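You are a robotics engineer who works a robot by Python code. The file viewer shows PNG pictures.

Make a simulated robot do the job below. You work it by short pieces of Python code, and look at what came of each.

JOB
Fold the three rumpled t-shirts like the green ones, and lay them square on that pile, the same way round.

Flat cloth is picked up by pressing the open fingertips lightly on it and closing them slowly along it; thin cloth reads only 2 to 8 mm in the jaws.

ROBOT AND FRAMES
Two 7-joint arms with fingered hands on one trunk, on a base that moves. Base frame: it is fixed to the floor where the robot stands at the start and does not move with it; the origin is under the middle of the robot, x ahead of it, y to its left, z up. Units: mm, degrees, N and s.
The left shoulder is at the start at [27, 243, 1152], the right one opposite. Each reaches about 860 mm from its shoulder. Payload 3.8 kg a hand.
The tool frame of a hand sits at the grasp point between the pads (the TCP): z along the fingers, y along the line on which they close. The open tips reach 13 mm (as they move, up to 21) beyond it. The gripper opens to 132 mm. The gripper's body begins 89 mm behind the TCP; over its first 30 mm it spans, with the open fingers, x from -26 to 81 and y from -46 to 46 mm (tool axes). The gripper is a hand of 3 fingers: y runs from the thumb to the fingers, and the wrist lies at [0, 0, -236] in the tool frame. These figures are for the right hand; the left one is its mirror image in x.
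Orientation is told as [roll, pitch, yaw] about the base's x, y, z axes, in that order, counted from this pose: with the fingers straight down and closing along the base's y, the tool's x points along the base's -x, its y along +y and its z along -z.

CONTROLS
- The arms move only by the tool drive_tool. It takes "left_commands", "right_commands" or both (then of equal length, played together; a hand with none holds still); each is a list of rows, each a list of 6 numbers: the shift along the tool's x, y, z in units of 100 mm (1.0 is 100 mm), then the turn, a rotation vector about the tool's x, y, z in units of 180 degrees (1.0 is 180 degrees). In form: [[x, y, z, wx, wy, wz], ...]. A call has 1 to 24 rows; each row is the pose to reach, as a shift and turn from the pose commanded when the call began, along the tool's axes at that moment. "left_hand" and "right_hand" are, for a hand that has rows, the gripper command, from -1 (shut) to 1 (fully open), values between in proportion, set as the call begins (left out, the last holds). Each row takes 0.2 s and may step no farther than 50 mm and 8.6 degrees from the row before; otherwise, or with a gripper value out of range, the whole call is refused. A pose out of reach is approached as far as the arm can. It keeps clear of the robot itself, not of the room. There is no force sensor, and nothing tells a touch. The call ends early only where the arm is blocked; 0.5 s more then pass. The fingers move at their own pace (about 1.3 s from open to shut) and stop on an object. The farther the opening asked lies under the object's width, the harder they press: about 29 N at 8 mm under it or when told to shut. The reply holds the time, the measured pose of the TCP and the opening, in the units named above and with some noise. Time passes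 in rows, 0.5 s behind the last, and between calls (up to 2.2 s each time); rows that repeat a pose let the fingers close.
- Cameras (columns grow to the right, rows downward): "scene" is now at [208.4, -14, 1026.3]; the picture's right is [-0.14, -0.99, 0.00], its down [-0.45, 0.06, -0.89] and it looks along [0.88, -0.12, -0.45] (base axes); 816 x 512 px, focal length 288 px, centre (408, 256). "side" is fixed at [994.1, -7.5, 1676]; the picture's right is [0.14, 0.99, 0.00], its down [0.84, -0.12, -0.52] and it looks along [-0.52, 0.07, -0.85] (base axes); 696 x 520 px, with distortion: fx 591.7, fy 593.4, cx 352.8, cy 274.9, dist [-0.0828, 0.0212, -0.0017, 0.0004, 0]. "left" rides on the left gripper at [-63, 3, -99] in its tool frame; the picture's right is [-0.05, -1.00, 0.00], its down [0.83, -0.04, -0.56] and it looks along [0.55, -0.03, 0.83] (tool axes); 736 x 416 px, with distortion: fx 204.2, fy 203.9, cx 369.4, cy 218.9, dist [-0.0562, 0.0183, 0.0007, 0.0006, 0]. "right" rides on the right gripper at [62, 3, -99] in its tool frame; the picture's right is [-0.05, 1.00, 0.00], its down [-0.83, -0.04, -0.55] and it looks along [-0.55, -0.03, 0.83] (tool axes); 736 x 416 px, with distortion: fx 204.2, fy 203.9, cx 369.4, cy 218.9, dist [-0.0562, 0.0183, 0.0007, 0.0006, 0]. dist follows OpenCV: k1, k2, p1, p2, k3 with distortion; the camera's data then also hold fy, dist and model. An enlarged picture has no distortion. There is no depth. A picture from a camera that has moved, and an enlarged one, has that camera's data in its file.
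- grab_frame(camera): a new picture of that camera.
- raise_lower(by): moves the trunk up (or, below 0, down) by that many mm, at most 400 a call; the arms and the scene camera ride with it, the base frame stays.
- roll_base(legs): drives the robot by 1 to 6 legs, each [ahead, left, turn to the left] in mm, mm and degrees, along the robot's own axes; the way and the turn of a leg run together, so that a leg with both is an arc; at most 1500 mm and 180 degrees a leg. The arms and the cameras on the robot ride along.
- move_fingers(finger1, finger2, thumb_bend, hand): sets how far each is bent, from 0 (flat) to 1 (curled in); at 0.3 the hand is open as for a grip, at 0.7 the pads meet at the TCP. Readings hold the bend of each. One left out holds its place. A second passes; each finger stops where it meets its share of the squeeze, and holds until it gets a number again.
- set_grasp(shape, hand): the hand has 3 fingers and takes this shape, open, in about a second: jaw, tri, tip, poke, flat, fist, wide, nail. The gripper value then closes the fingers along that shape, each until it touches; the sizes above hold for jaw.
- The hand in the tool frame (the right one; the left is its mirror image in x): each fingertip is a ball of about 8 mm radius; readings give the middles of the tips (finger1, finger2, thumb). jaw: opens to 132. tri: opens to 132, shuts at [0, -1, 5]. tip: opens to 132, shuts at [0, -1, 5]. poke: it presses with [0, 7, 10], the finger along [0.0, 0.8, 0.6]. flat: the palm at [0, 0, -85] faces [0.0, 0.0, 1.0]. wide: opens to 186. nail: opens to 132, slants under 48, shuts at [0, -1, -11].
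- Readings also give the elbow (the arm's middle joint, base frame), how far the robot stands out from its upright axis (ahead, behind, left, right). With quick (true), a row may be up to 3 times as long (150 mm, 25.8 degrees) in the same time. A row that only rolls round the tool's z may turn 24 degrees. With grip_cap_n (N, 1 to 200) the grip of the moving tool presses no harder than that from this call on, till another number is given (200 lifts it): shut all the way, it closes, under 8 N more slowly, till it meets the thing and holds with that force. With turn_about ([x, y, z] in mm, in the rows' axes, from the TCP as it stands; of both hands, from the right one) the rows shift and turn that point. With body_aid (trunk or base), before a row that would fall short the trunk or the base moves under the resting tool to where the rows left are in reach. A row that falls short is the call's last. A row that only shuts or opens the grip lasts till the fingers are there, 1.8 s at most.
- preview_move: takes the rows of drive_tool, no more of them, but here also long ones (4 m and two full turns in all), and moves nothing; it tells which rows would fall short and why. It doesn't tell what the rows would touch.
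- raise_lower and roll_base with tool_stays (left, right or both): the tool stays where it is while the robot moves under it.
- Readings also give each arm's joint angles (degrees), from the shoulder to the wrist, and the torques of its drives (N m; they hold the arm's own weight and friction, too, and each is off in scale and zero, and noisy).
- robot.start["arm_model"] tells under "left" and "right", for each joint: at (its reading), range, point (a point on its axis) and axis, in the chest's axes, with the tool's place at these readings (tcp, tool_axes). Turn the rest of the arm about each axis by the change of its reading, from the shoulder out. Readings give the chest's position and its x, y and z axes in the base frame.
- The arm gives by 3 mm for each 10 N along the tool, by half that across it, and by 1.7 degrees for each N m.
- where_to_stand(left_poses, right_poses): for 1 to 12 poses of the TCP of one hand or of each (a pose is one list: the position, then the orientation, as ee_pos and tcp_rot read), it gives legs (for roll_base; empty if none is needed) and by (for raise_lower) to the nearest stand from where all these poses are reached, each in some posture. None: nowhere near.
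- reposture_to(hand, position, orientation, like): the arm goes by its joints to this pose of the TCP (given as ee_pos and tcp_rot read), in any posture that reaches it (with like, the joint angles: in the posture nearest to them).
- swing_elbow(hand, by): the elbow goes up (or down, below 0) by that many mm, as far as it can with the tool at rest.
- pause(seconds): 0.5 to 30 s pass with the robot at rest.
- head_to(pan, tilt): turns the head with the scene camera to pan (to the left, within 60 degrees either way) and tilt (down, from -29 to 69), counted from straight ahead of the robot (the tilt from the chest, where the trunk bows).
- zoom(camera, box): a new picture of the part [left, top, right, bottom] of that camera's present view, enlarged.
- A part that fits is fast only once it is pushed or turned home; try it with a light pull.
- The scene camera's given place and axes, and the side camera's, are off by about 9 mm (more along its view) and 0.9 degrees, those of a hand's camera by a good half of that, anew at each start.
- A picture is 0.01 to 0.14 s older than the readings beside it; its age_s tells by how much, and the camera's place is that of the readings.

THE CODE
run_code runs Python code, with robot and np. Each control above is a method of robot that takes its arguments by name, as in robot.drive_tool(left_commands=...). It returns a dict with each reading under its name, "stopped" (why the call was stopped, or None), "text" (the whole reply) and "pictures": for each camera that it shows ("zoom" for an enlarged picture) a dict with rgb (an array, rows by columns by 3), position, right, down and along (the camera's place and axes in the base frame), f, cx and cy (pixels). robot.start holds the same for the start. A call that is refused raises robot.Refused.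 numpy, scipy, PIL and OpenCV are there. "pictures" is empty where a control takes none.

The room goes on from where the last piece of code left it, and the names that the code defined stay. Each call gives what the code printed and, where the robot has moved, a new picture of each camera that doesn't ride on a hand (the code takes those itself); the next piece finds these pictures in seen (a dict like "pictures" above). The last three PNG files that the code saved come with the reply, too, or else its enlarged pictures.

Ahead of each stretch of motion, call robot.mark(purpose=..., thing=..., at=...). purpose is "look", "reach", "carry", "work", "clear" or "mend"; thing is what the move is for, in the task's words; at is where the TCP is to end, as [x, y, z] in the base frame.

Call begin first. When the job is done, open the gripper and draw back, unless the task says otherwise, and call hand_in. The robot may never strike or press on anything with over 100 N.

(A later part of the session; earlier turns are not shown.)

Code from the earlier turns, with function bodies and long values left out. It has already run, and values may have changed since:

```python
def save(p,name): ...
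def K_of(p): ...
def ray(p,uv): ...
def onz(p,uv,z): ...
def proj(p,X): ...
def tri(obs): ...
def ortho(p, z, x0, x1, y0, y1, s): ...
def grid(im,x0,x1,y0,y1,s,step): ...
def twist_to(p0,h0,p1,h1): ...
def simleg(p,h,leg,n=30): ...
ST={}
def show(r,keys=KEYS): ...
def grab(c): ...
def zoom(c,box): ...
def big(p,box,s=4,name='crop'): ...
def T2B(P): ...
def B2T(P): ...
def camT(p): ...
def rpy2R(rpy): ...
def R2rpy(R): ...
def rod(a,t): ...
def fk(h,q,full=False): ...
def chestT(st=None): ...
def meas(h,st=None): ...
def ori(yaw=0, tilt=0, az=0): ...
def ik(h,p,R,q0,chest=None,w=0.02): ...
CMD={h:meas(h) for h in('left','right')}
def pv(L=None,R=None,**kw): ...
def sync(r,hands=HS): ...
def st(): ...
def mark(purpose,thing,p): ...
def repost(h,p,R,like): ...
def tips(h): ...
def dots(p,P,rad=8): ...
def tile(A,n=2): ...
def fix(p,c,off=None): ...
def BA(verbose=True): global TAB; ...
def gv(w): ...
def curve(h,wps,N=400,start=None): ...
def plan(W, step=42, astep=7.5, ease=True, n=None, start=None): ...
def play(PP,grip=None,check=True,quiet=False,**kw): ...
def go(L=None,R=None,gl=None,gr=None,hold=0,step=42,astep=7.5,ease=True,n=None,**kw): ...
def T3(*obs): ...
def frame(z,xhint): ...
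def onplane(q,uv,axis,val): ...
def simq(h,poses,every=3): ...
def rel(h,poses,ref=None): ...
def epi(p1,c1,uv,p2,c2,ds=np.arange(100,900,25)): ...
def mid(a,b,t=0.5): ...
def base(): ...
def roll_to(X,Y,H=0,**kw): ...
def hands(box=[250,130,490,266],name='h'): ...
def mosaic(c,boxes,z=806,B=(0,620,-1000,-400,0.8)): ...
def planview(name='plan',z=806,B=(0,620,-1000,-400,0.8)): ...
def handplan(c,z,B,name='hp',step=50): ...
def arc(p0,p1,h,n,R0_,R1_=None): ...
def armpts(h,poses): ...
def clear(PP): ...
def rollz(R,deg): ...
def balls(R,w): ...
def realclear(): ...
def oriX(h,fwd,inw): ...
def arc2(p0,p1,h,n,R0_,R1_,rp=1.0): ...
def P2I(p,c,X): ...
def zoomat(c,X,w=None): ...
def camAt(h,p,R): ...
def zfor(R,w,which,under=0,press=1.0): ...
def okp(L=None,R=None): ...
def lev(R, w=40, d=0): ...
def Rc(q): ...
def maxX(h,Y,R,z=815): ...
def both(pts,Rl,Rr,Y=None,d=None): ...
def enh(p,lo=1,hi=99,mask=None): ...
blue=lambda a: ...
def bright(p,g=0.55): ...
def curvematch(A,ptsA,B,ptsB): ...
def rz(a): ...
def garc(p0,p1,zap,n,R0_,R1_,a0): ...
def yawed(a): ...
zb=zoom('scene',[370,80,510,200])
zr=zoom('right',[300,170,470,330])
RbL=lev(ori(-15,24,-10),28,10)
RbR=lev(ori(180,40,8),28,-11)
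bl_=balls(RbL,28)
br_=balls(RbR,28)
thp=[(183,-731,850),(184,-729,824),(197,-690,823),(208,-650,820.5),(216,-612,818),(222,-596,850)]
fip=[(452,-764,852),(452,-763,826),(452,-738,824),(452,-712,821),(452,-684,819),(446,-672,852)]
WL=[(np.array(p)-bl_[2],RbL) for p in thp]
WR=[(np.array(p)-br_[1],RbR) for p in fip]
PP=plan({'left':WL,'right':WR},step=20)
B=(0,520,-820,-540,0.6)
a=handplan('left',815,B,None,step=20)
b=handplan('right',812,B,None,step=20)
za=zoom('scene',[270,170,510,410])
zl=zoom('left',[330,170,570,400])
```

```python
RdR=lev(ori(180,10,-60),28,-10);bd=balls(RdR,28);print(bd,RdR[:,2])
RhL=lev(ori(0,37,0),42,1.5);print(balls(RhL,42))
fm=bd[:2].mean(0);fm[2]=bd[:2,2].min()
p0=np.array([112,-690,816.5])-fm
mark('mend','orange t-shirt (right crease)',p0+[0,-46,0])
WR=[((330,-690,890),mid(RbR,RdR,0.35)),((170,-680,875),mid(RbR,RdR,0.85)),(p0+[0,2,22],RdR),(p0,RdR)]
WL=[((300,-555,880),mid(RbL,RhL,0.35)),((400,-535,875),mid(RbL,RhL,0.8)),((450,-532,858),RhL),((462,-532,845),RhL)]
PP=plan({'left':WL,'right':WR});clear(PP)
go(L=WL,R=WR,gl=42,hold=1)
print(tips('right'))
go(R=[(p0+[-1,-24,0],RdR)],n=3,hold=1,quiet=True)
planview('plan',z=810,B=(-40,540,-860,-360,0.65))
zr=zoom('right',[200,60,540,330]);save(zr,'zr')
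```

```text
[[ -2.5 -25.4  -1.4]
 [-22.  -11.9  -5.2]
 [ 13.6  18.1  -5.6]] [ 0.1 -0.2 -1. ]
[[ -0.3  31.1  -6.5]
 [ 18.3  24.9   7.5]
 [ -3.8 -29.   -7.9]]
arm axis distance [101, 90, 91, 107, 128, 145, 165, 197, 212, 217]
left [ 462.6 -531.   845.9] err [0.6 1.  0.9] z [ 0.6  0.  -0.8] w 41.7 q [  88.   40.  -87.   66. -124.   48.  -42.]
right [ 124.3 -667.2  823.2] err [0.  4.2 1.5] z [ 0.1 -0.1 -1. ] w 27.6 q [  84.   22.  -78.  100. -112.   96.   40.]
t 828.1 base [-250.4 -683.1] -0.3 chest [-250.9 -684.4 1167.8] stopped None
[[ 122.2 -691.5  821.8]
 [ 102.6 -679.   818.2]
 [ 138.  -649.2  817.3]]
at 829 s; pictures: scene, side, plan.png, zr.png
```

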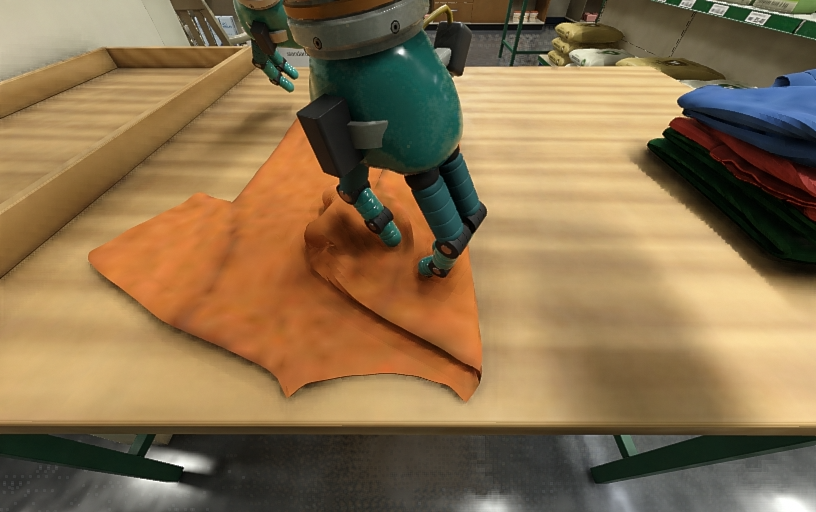

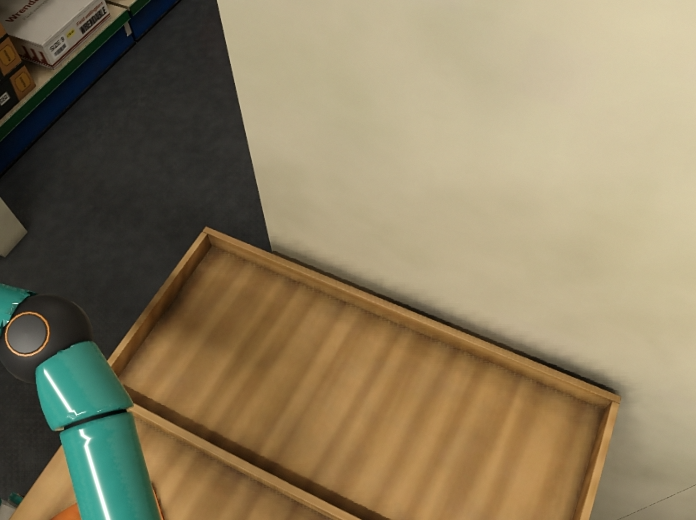

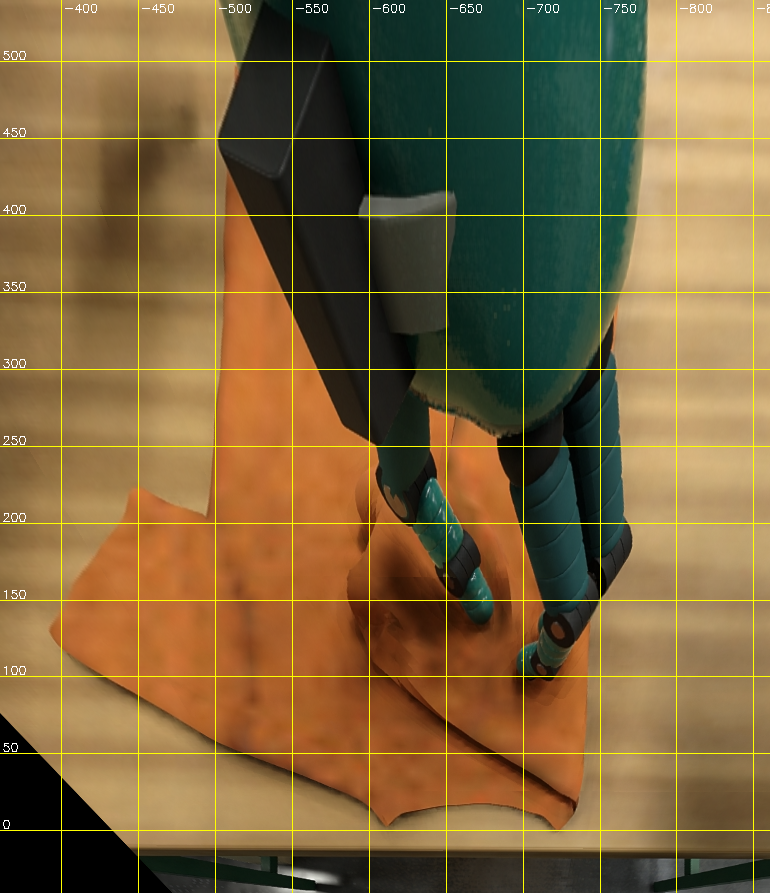

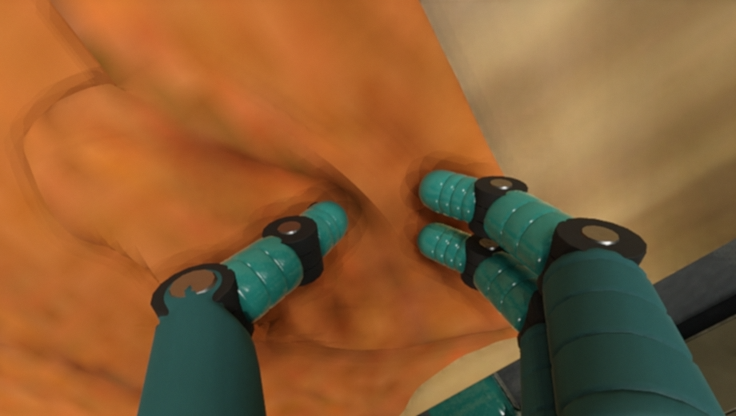

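```python
go(R=[(p0+[-1,-25,-4],RdR),(p0+[-2,-46,-4],RdR)],n=4,hold=1,quiet=True)
print(tips('right'))
planview('plan',z=810,B=(-40,540,-860,-360,0.65))
zr=zoom('right',[200,60,540,330]);save(zr,'zr')
```

```text
[[ 119.4 -739.1  817.4]
 [  99.8 -726.6  813.8]
 [ 135.2 -696.8  813. ]]
at 830 s; pictures: scene, side, plan.png, zr.png
```

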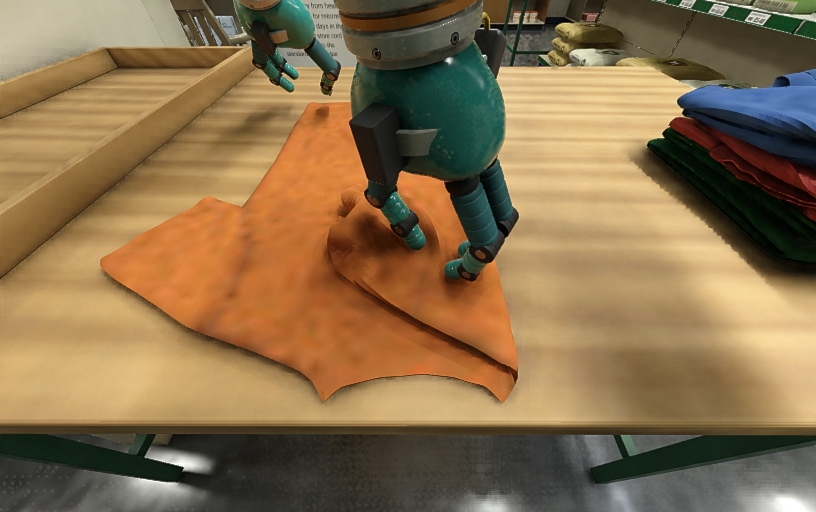

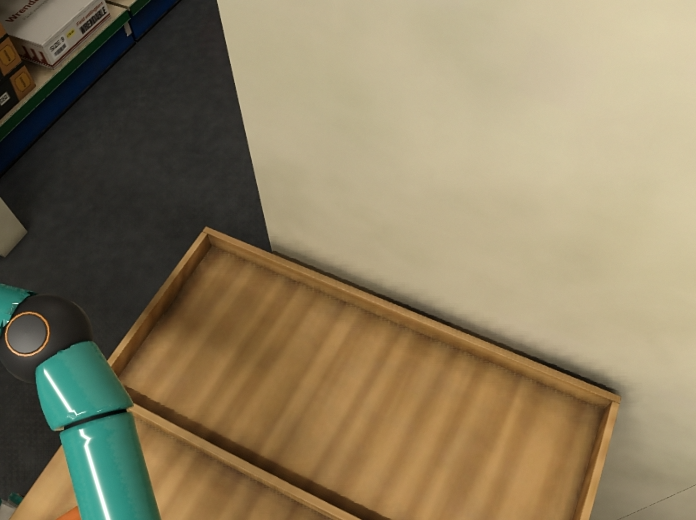

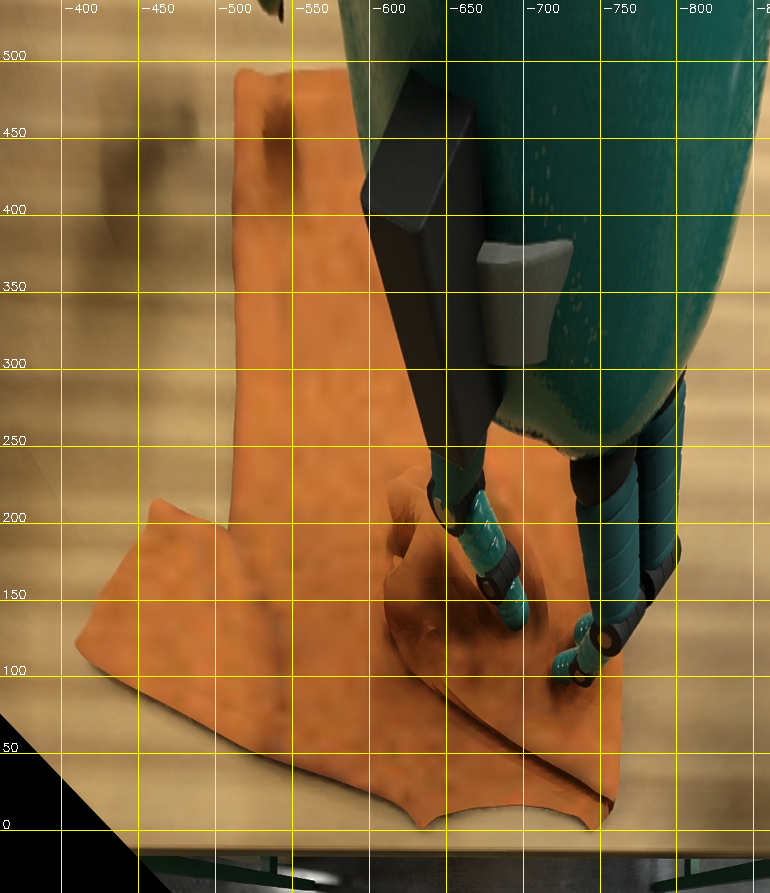

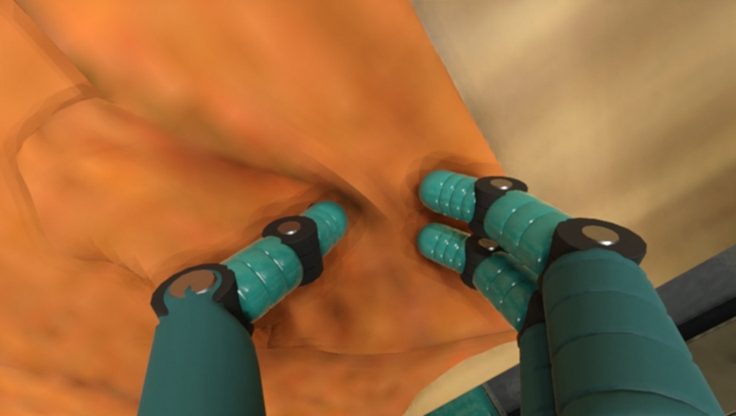

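```python
RfR=lev(ori(237,16,33),38,3);bf=balls(RfR,38);print(bf,RfR[:,1])
pe=np.array([84,-646,0.]);nn=np.array([0.84,-0.54,0])
pF=pe-12*nn-bf[2];pF[2]=815.5-bf[2,2];print(pF,pF+bf)
mark('mend','orange t-shirt (right flap)',pF)
go(R=[(CMD['right'][0]+[0,4,30],mid(RdR,RfR,0.15)),(pF+[0,-4,38],mid(RdR,RfR,0.8)),(pF+[0,0,28],RfR)],gr=38,hold=1)
B=(0,260,-800,-540,0.4);b=handplan('right',815,B,'hp',step=20)
za=zoom('scene',[270,190,540,410]);save(za,'za')
```

```text
[[ 29.8  -2.8   1.5]
 [ 18.5 -23.2  -4.4]
 [-22.9  14.9  -7.3]] [ 0.9 -0.5  0.1]
[  96.8 -654.4  822.8] [[ 126.6 -657.2  824.4]
 [ 115.3 -677.6  818.5]
 [  73.9 -639.5  815.5]]
left [ 462.6 -531.   846. ] err [0.6 1.  1. ] z [ 0.6  0.  -0.8] w 41.7 q [  88.   40.  -87.   66. -124.   48.  -42.]
right [  97.3 -654.5  853.7] err [ 0.5 -0.1  2.9] z [ 0.2  0.1 -1. ] w 38.9 q [  92.   33.  -87.  121. -119.   76.  -38.]
t 833.6 base [-250.4 -683.1] -0.3 chest [-250.8 -684.6 1167.7] stopped None
at 834 s; pictures: scene, side, hp.png, za.png
```

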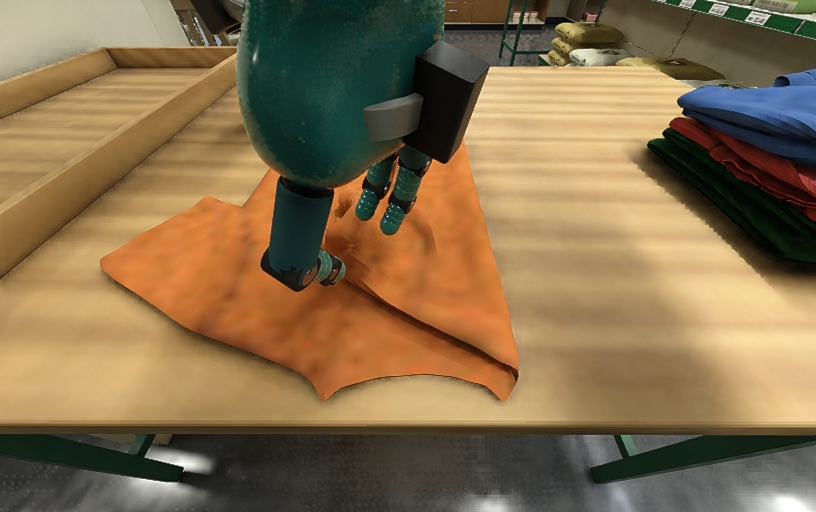

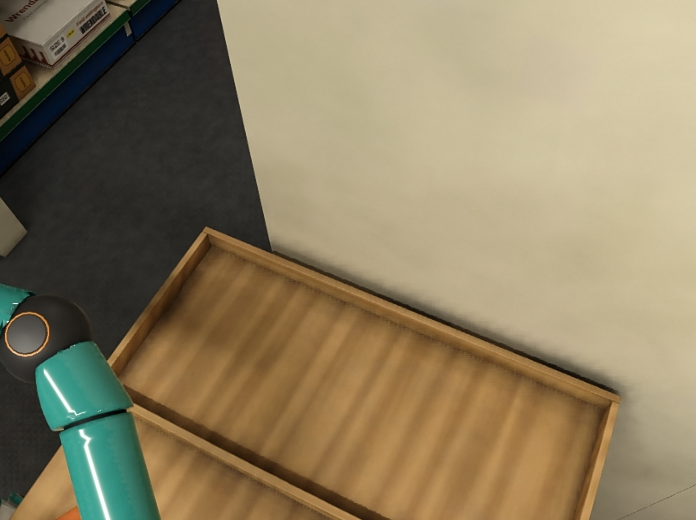

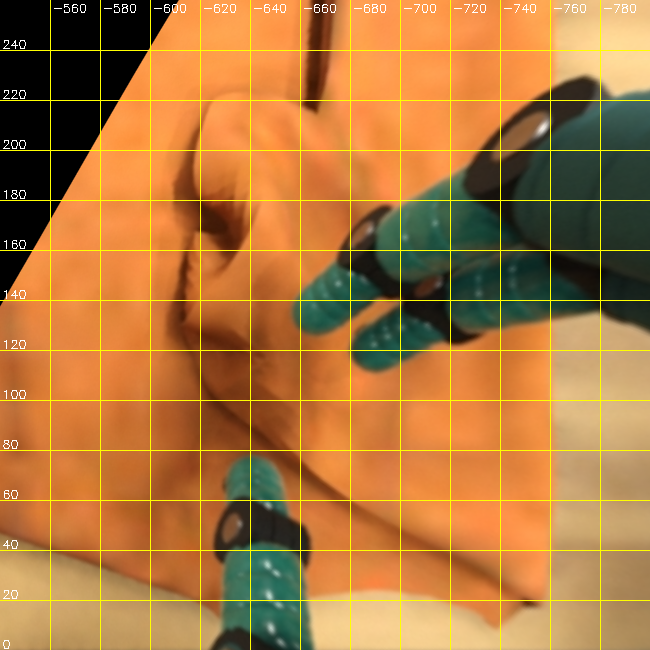

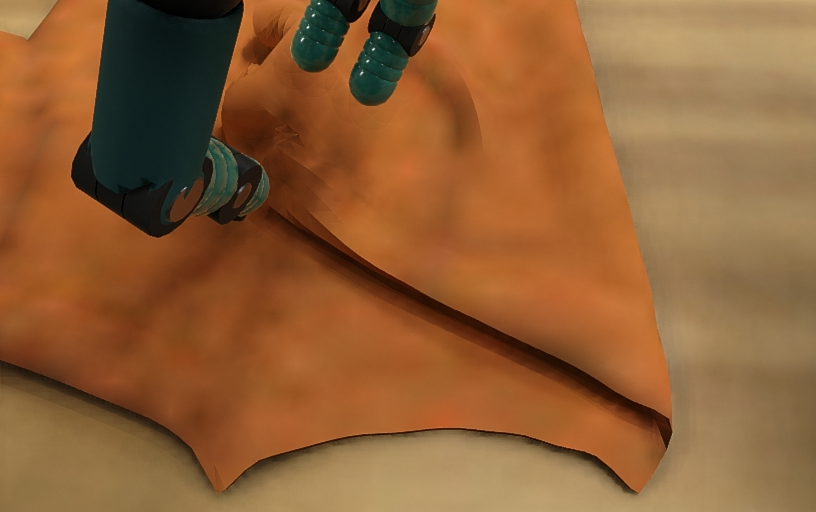

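```python
go(R=[(pF+[0,0,-1.5],RfR)],n=3,hold=1,quiet=True);print(tips('right'))
pF2=pF+[5,-3,0]
go(R=[(pF2,RfR)],gr=0,n=3,hold=3,grip_cap_n=7,quiet=True);print(tips('right'),ST['right_grip_width'])
go(R=[(pF2+[0,-10,30],RfR)],n=3,hold=1,grip_cap_n=12)
zr=zoom('right',[200,60,540,330]);save(zr,'zr')
za=zoom('scene',[270,170,540,410]);save(za,'za')
```

```text
[[ 127.8 -657.1  824.4]
 [ 116.  -677.7  817.4]
 [  74.1 -639.5  814.4]]
[[ 116.4 -647.7  820.8]
 [ 104.5 -668.9  815.4]
 [  94.7 -648.7  817.5]] 0.1
left [ 462.5 -531.2  845.9] err [0.5 0.8 0.9] z [ 0.6  0.  -0.8] w 41.7 q [  88.   40.  -87.   66. -124.   49.  -42.]
right [ 102.3 -667.4  854.8] err [0.5 0.  2. ] z [ 0.2  0.1 -1. ] w 0.1 q [  92.   35.  -88.  122. -119.   74.  -39.]
t 837.8 base [-250.4 -683.1] -0.3 chest [-250.6 -684.6 1167.6] stopped None
at 839 s; pictures: scene, side, zr.png, za.png
```

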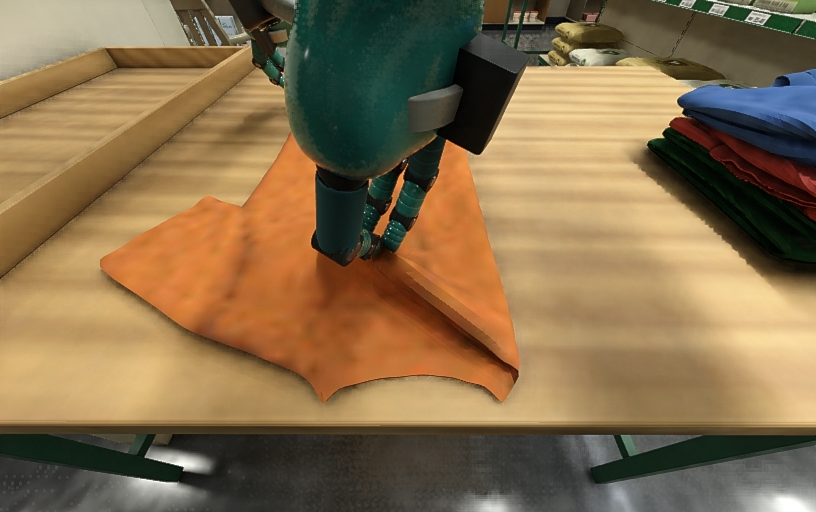

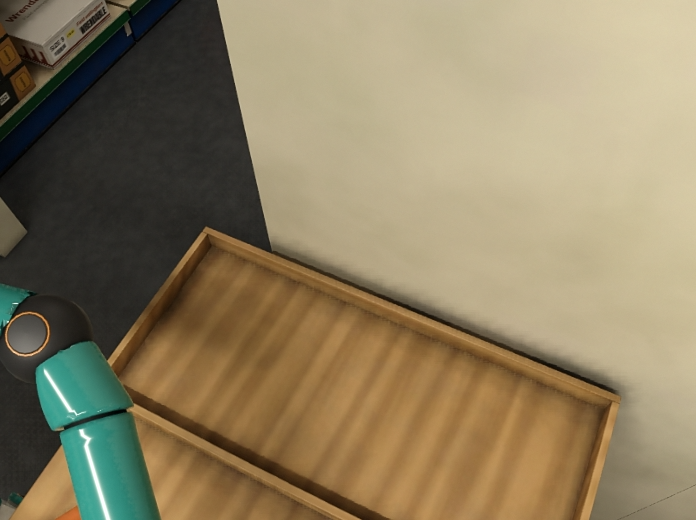

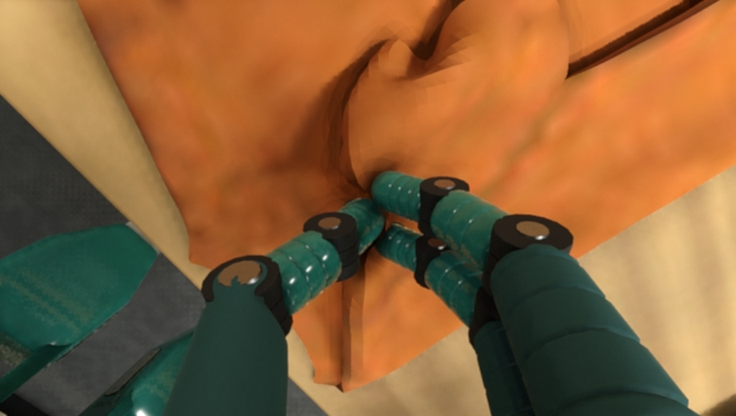

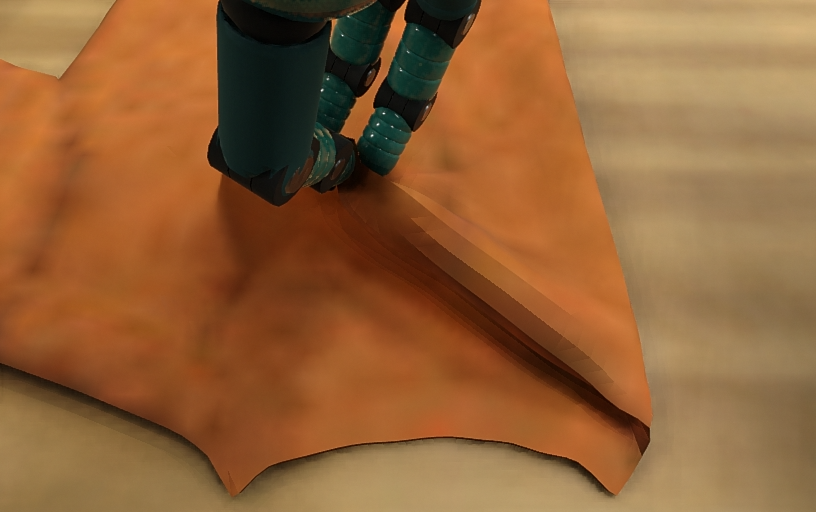

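```python
go(R=[((100,-700,860),RfR),((99,-735,862),RfR),((100,-712,848),RfR)],step=18,hold=1)
planview('plan',z=810,B=(-40,540,-860,-360,0.65))
B=(0,300,-840,-560,0.45);b=handplan('right',812,B,'hp',step=20)
```

```text
left [ 462.5 -531.   845.7] err [0.5 1.  0.7] z [ 0.6  0.  -0.8] w 41.7 q [  88.   40.  -87.   66. -124.   49.  -42.]
right [ 102.2 -711.4  848.7] err [2.2 0.6 0.7] z [ 0.2  0.1 -1. ] w 0.1 q [  90.   43.  -88.  128. -121.   73.  -41.]
t 843.5 base [-250.4 -683.1] -0.3 chest [-250.6 -684.3 1167.6] stopped None
at 847 s; pictures: scene, side, plan.png, hp.png
```

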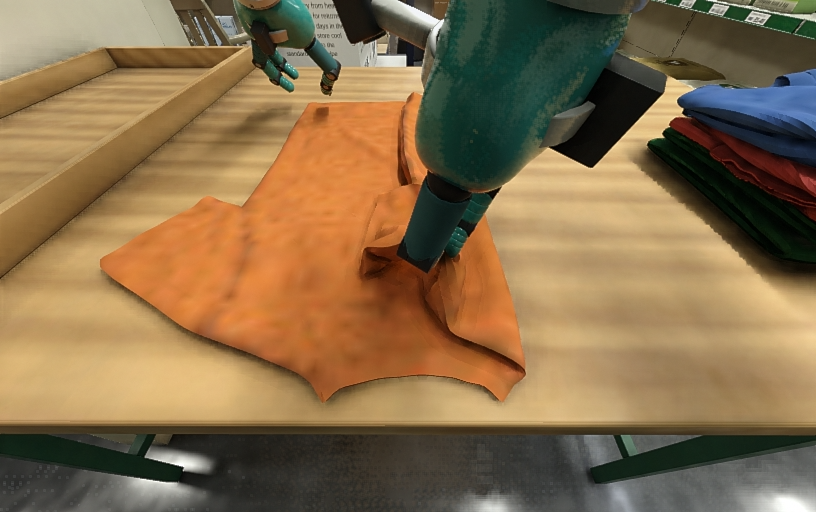

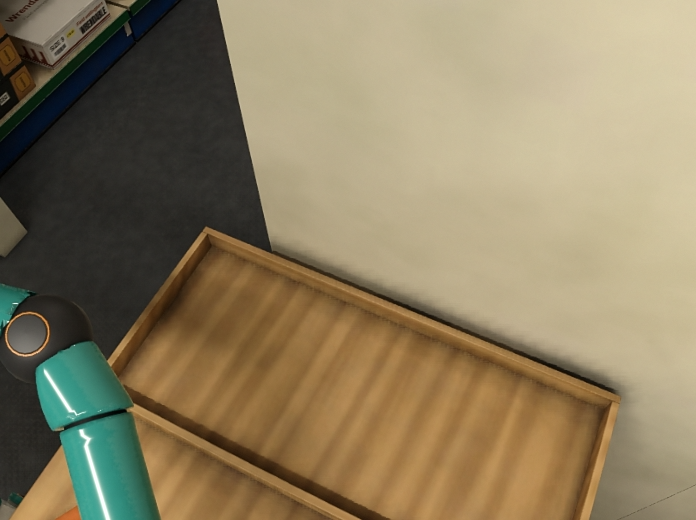

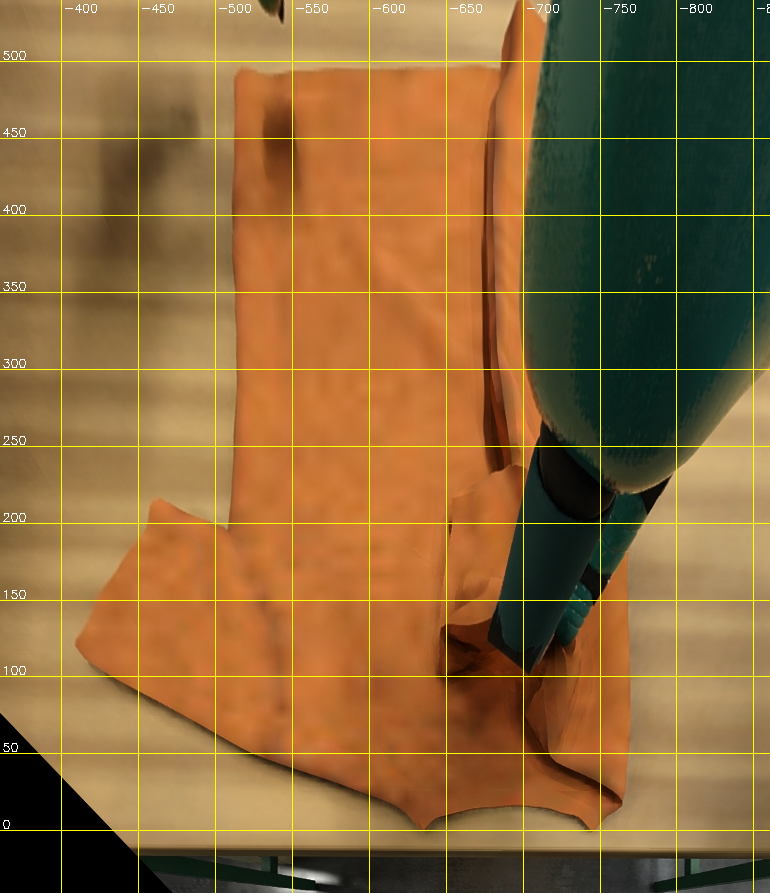

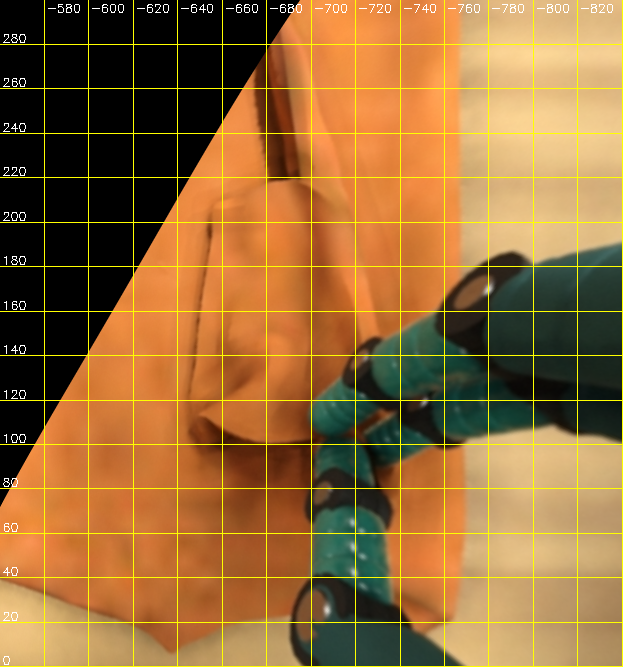

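```python
go(R=[((100,-750,893),RfR),((98,-808,903),RfR)],step=22,hold=1,quiet=True)
s1=grab('scene');save(s1,'s1')
zr=zoom('right',[200,40,560,330]);save(zr,'zr')
```

```text
at 853 s; pictures: scene, side, s1.png, zr.png
```

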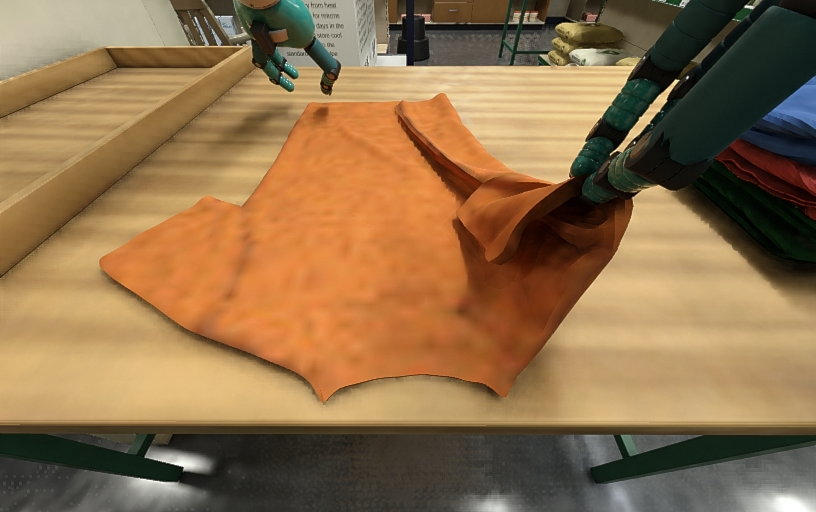

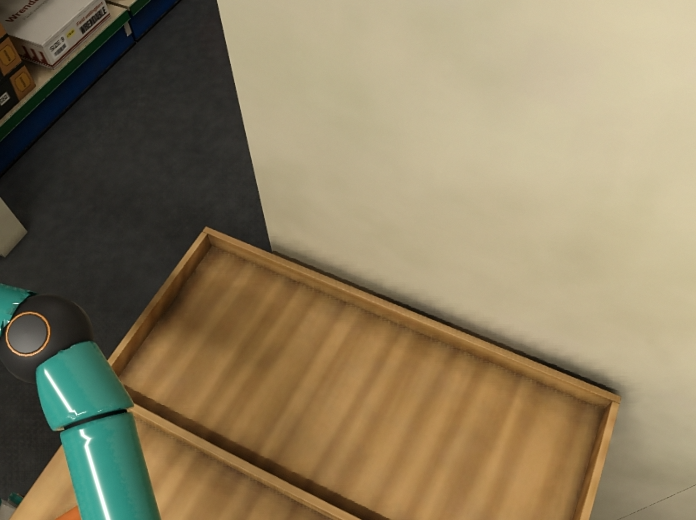

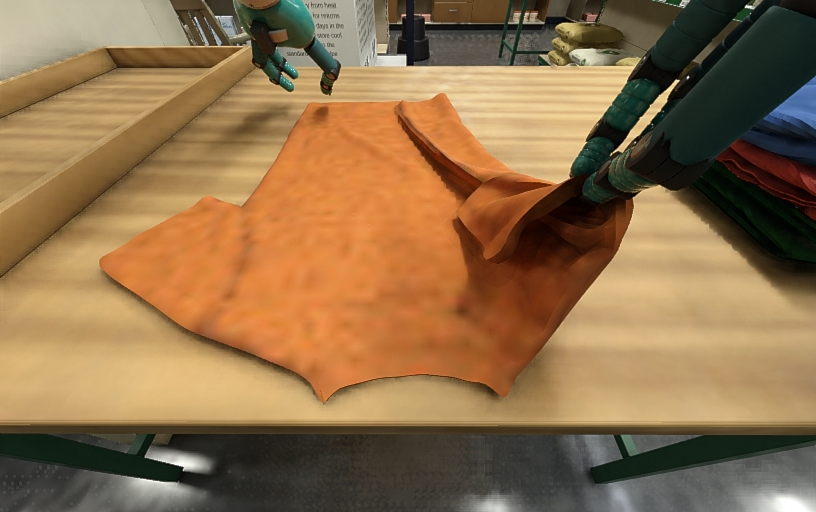

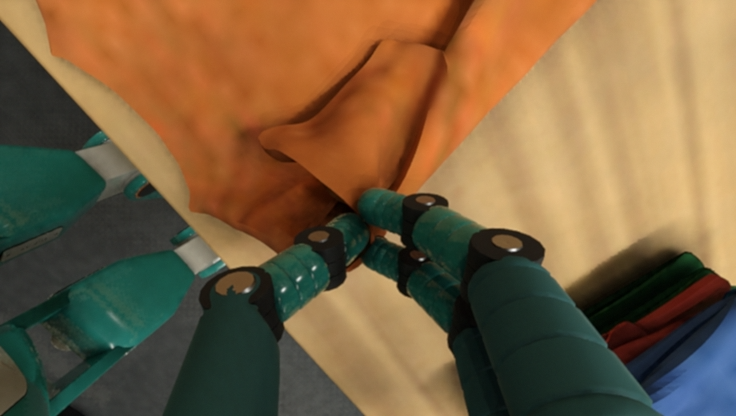

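```python
RfR2=rod(np.array([0.85,-0.5,0])/np.linalg.norm([0.85,-0.5]),np.radians(18))@RfR;print(RfR2[:,2],RfR2[:,1])
go(R=[((99,-795,886),mid(RfR,RfR2,0.6)),((100,-767,872),RfR2),((100,-738,859),RfR2),((101,-716,846),RfR2),((101,-711,838),mid(RfR,RfR2,0.6))],step=16,hold=1)
planview('plan',z=810,B=(-40,540,-860,-360,0.65))
B=(0,300,-840,-560,0.45);b=handplan('right',812,B,'hp',step=20)
```

```text
[ 0.4  0.4 -0.8] [ 0.8 -0.5  0.1]
left [ 462.4 -531.5  845.7] err [0.4 0.5 0.7] z [ 0.6  0.  -0.8] w 41.7 q [  88.   39.  -87.   66. -124.   48.  -42.]
right [ 100.3 -709.8  838.5] err [-0.7  1.2  0.5] z [ 0.3  0.3 -0.9] w 0.1 q [  80.   48.  -87.  133. -138.   69.  -38.]
t 857.9 base [-250.4 -683.2] -0.3 chest [-251.3 -684.7 1168.3] stopped None
at 858 s; pictures: scene, side, plan.png, hp.png
```

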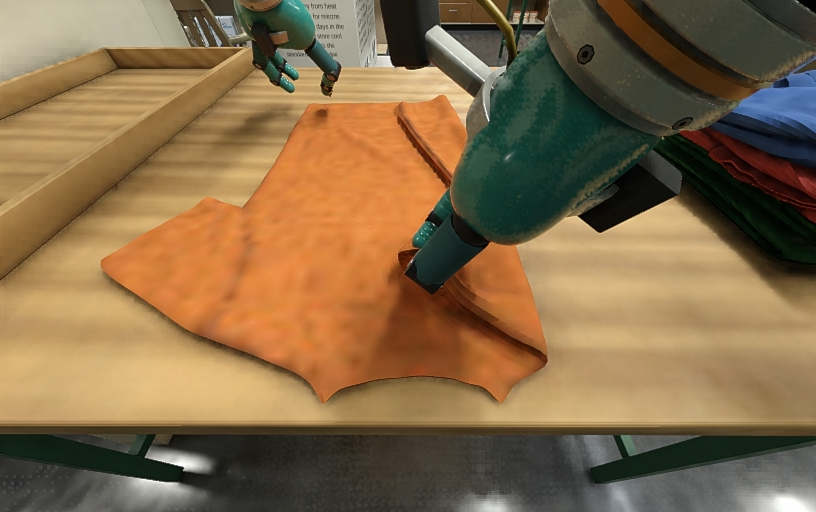

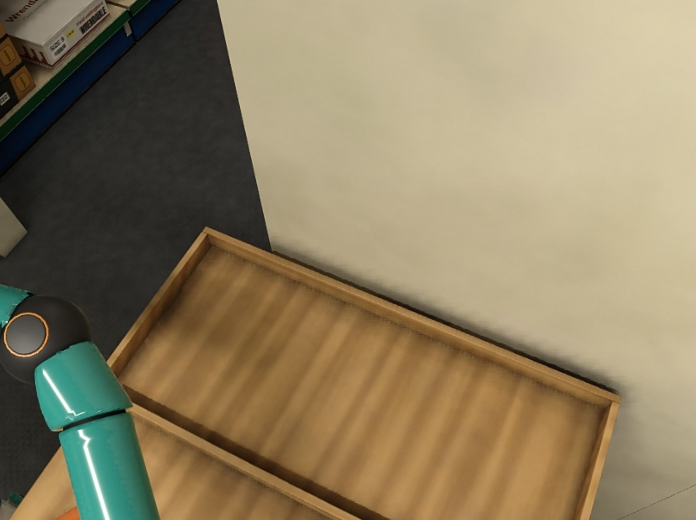

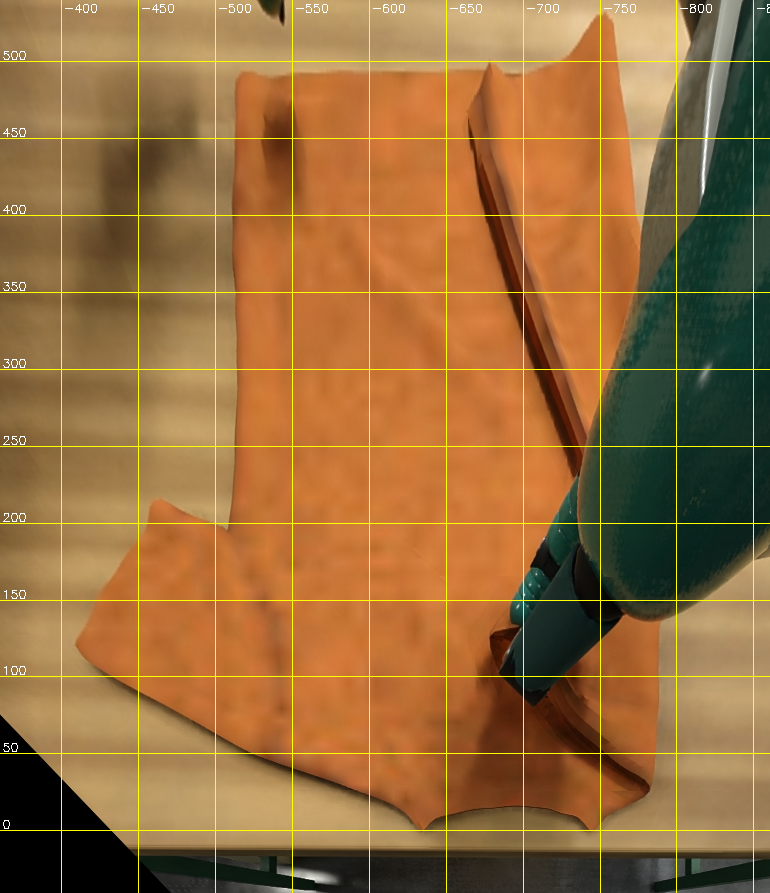

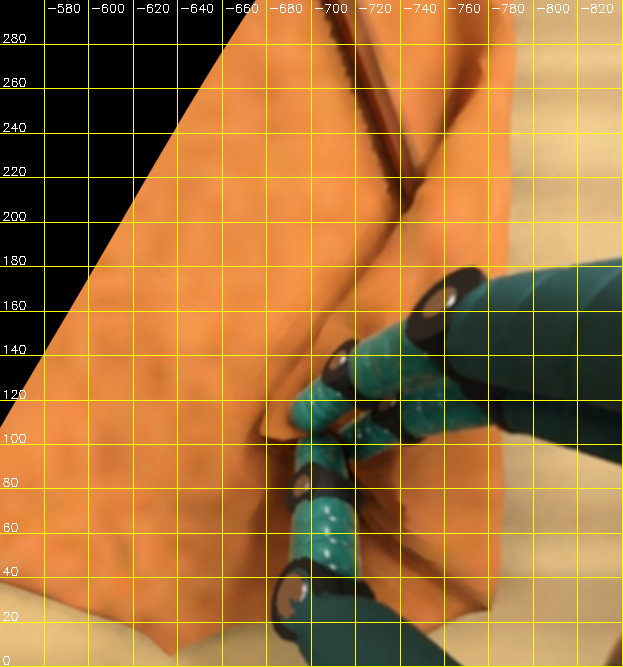

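```python
go(R=[((100,-718,862),RfR2),((101,-716,884),RfR2)],step=18,hold=2)
za=zoom('scene',[330,80,630,400]);save(za,'za')
B=(0,300,-840,-560,0.45);b=handplan('right',825,B,'hp',step=20)
zl=zoom('left',[400,170,736,416]);save(zl,'zl')
```

```text
left [ 462.5 -531.2  845.7] err [0.5 0.8 0.7] z [ 0.6  0.  -0.8] w 41.7 q [  88.   39.  -87.   66. -124.   48.  -42.]
right [ 102.  -715.   884.9] err [1.  1.  0.9] z [ 0.4  0.4 -0.8] w 0.1 q [  80.   54.  -83.  140. -140.   67.  -36.]
t 859.3 base [-250.4 -683.2] -0.3 chest [-251.2 -684.6 1168.3] stopped None
at 862 s; pictures: scene, side, za.png, hp.png, zl.png
```

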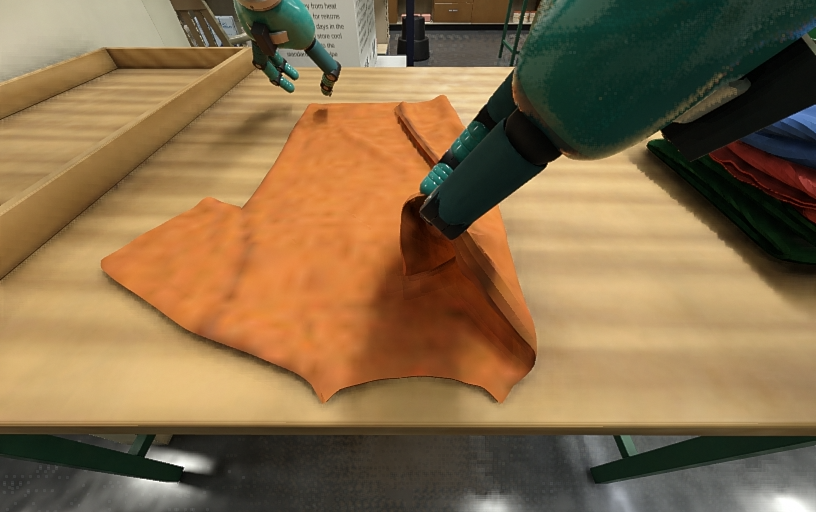

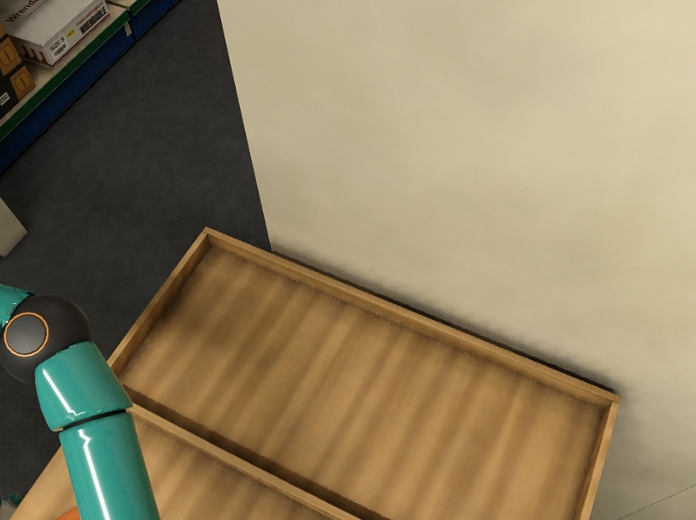

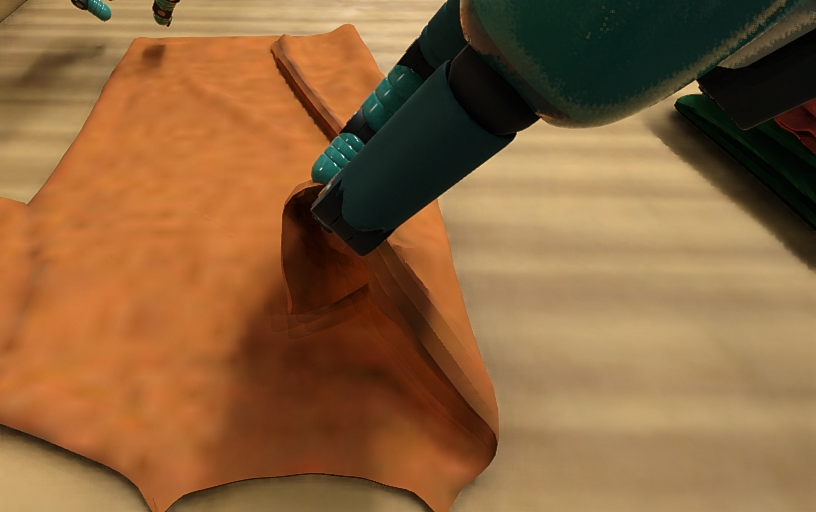

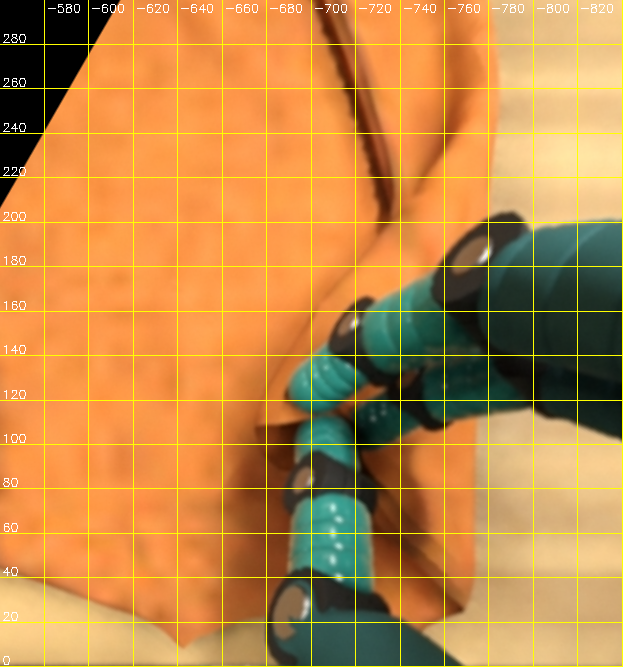

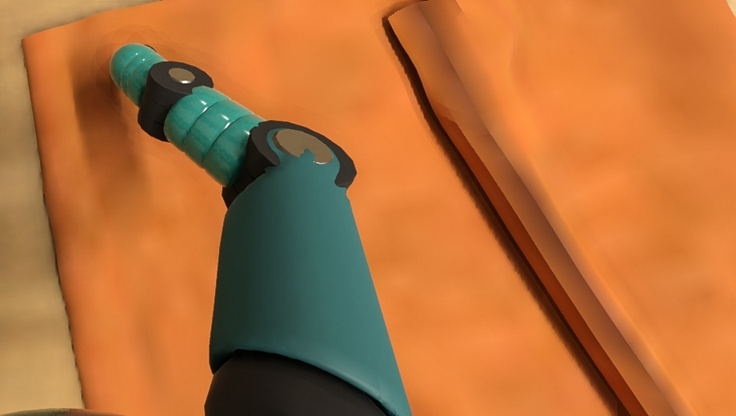

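```python
go(R=[((100,-765,897),mid(RfR,RfR2,0.5)),((98,-815,900),RfR),((97,-822,880),RfR)],step=22,hold=1,quiet=True)
za=zoom('scene',[380,80,680,400]);save(za,'za')
B=(0,300,-900,-620,0.45);b=handplan('right',820,B,'hp',step=20)
```

```text
at 865 s; pictures: scene, side, za.png, hp.png
```

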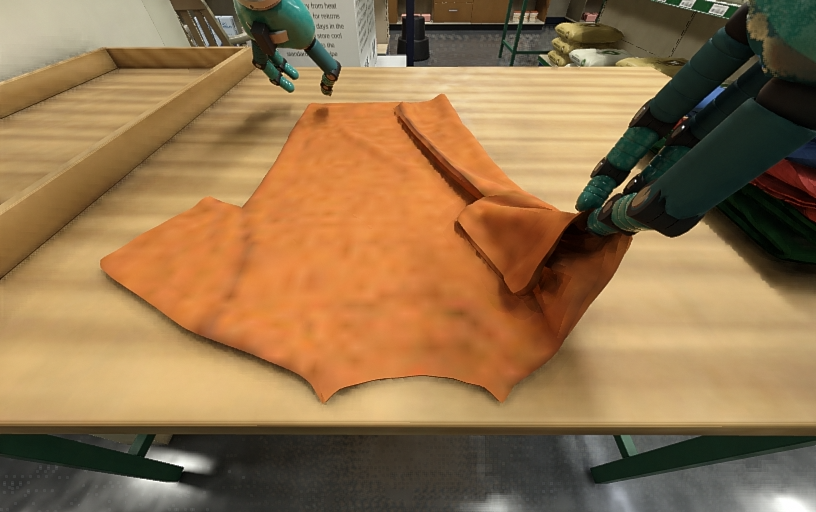

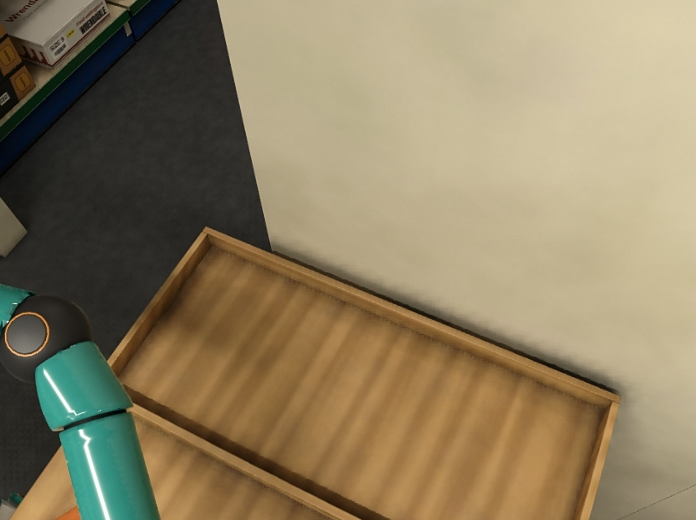

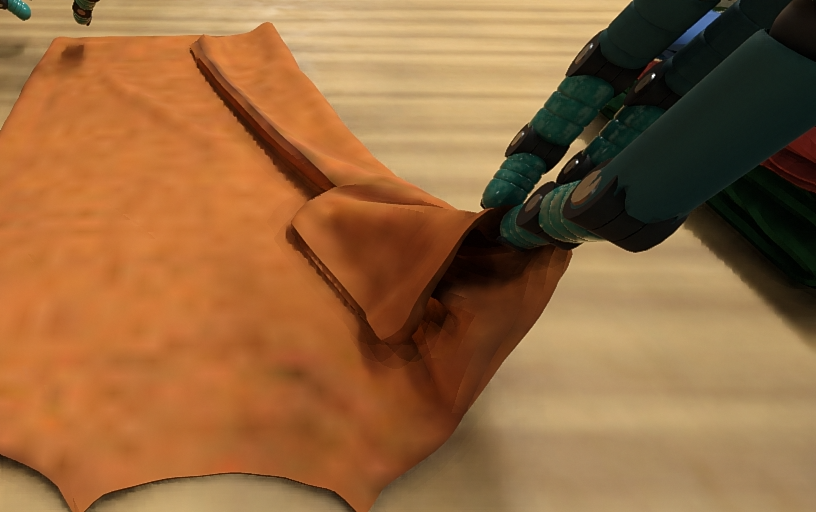

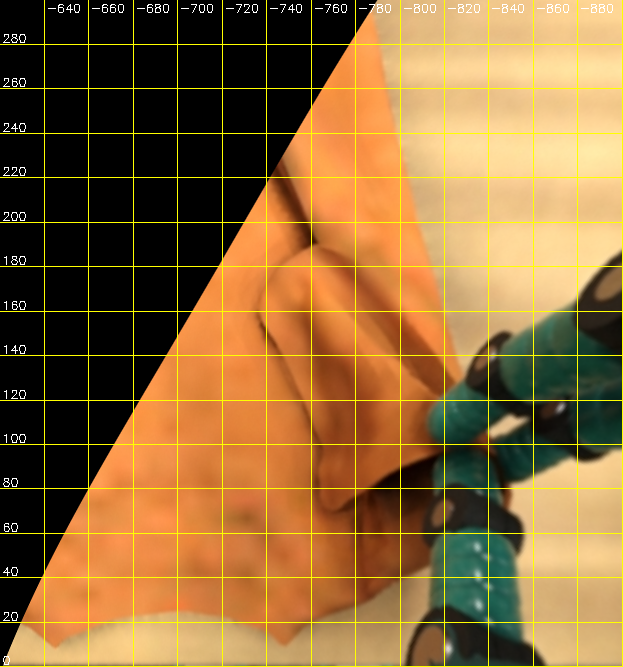

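```python
go(R=[((97,-815,858),RfR),((97,-806,842),RfR)],step=16,quiet=True)
go(R=[((92,-803,843),RfR)],gr=26,n=2,hold=1,quiet=True)
RcR=lev(ori(190,14,10),38,3);bc=balls(RcR,38);print(bc,RcR[:,1])
go(R=[((80,-795,862),RfR),((95,-780,880),mid(RfR,RcR,0.6)),((122,-765,868),RcR)],gr=38,step=25,hold=1)
za=zoom('scene',[380,80,680,400]);save(za,'za')
B=(0,300,-900,-620,0.45);b=handplan('right',815,B,'hp',step=20)
```

```text
[[ 26.8 -13.3   0.9]
 [  8.8 -28.3  -4.2]
 [-16.3  22.   -7.2]] [ 0.6 -0.8  0.1]
left [ 462.5 -531.3  845.8] err [0.5 0.7 0.8] z [ 0.6  0.  -0.8] w 41.7 q [  88.   40.  -87.   66. -124.   49.  -42.]
right [ 123.8 -764.8  868.9] err [1.8 0.2 0.9] z [ 0.2  0.  -1. ] w 38.0 q [  89.   50.  -84.  129. -116.   79.  -28.]
t 871.9 base [-250.4 -683.1] -0.3 chest [-250.4 -684.6 1167.5] stopped None
at 872 s; pictures: scene, side, za.png, hp.png
```

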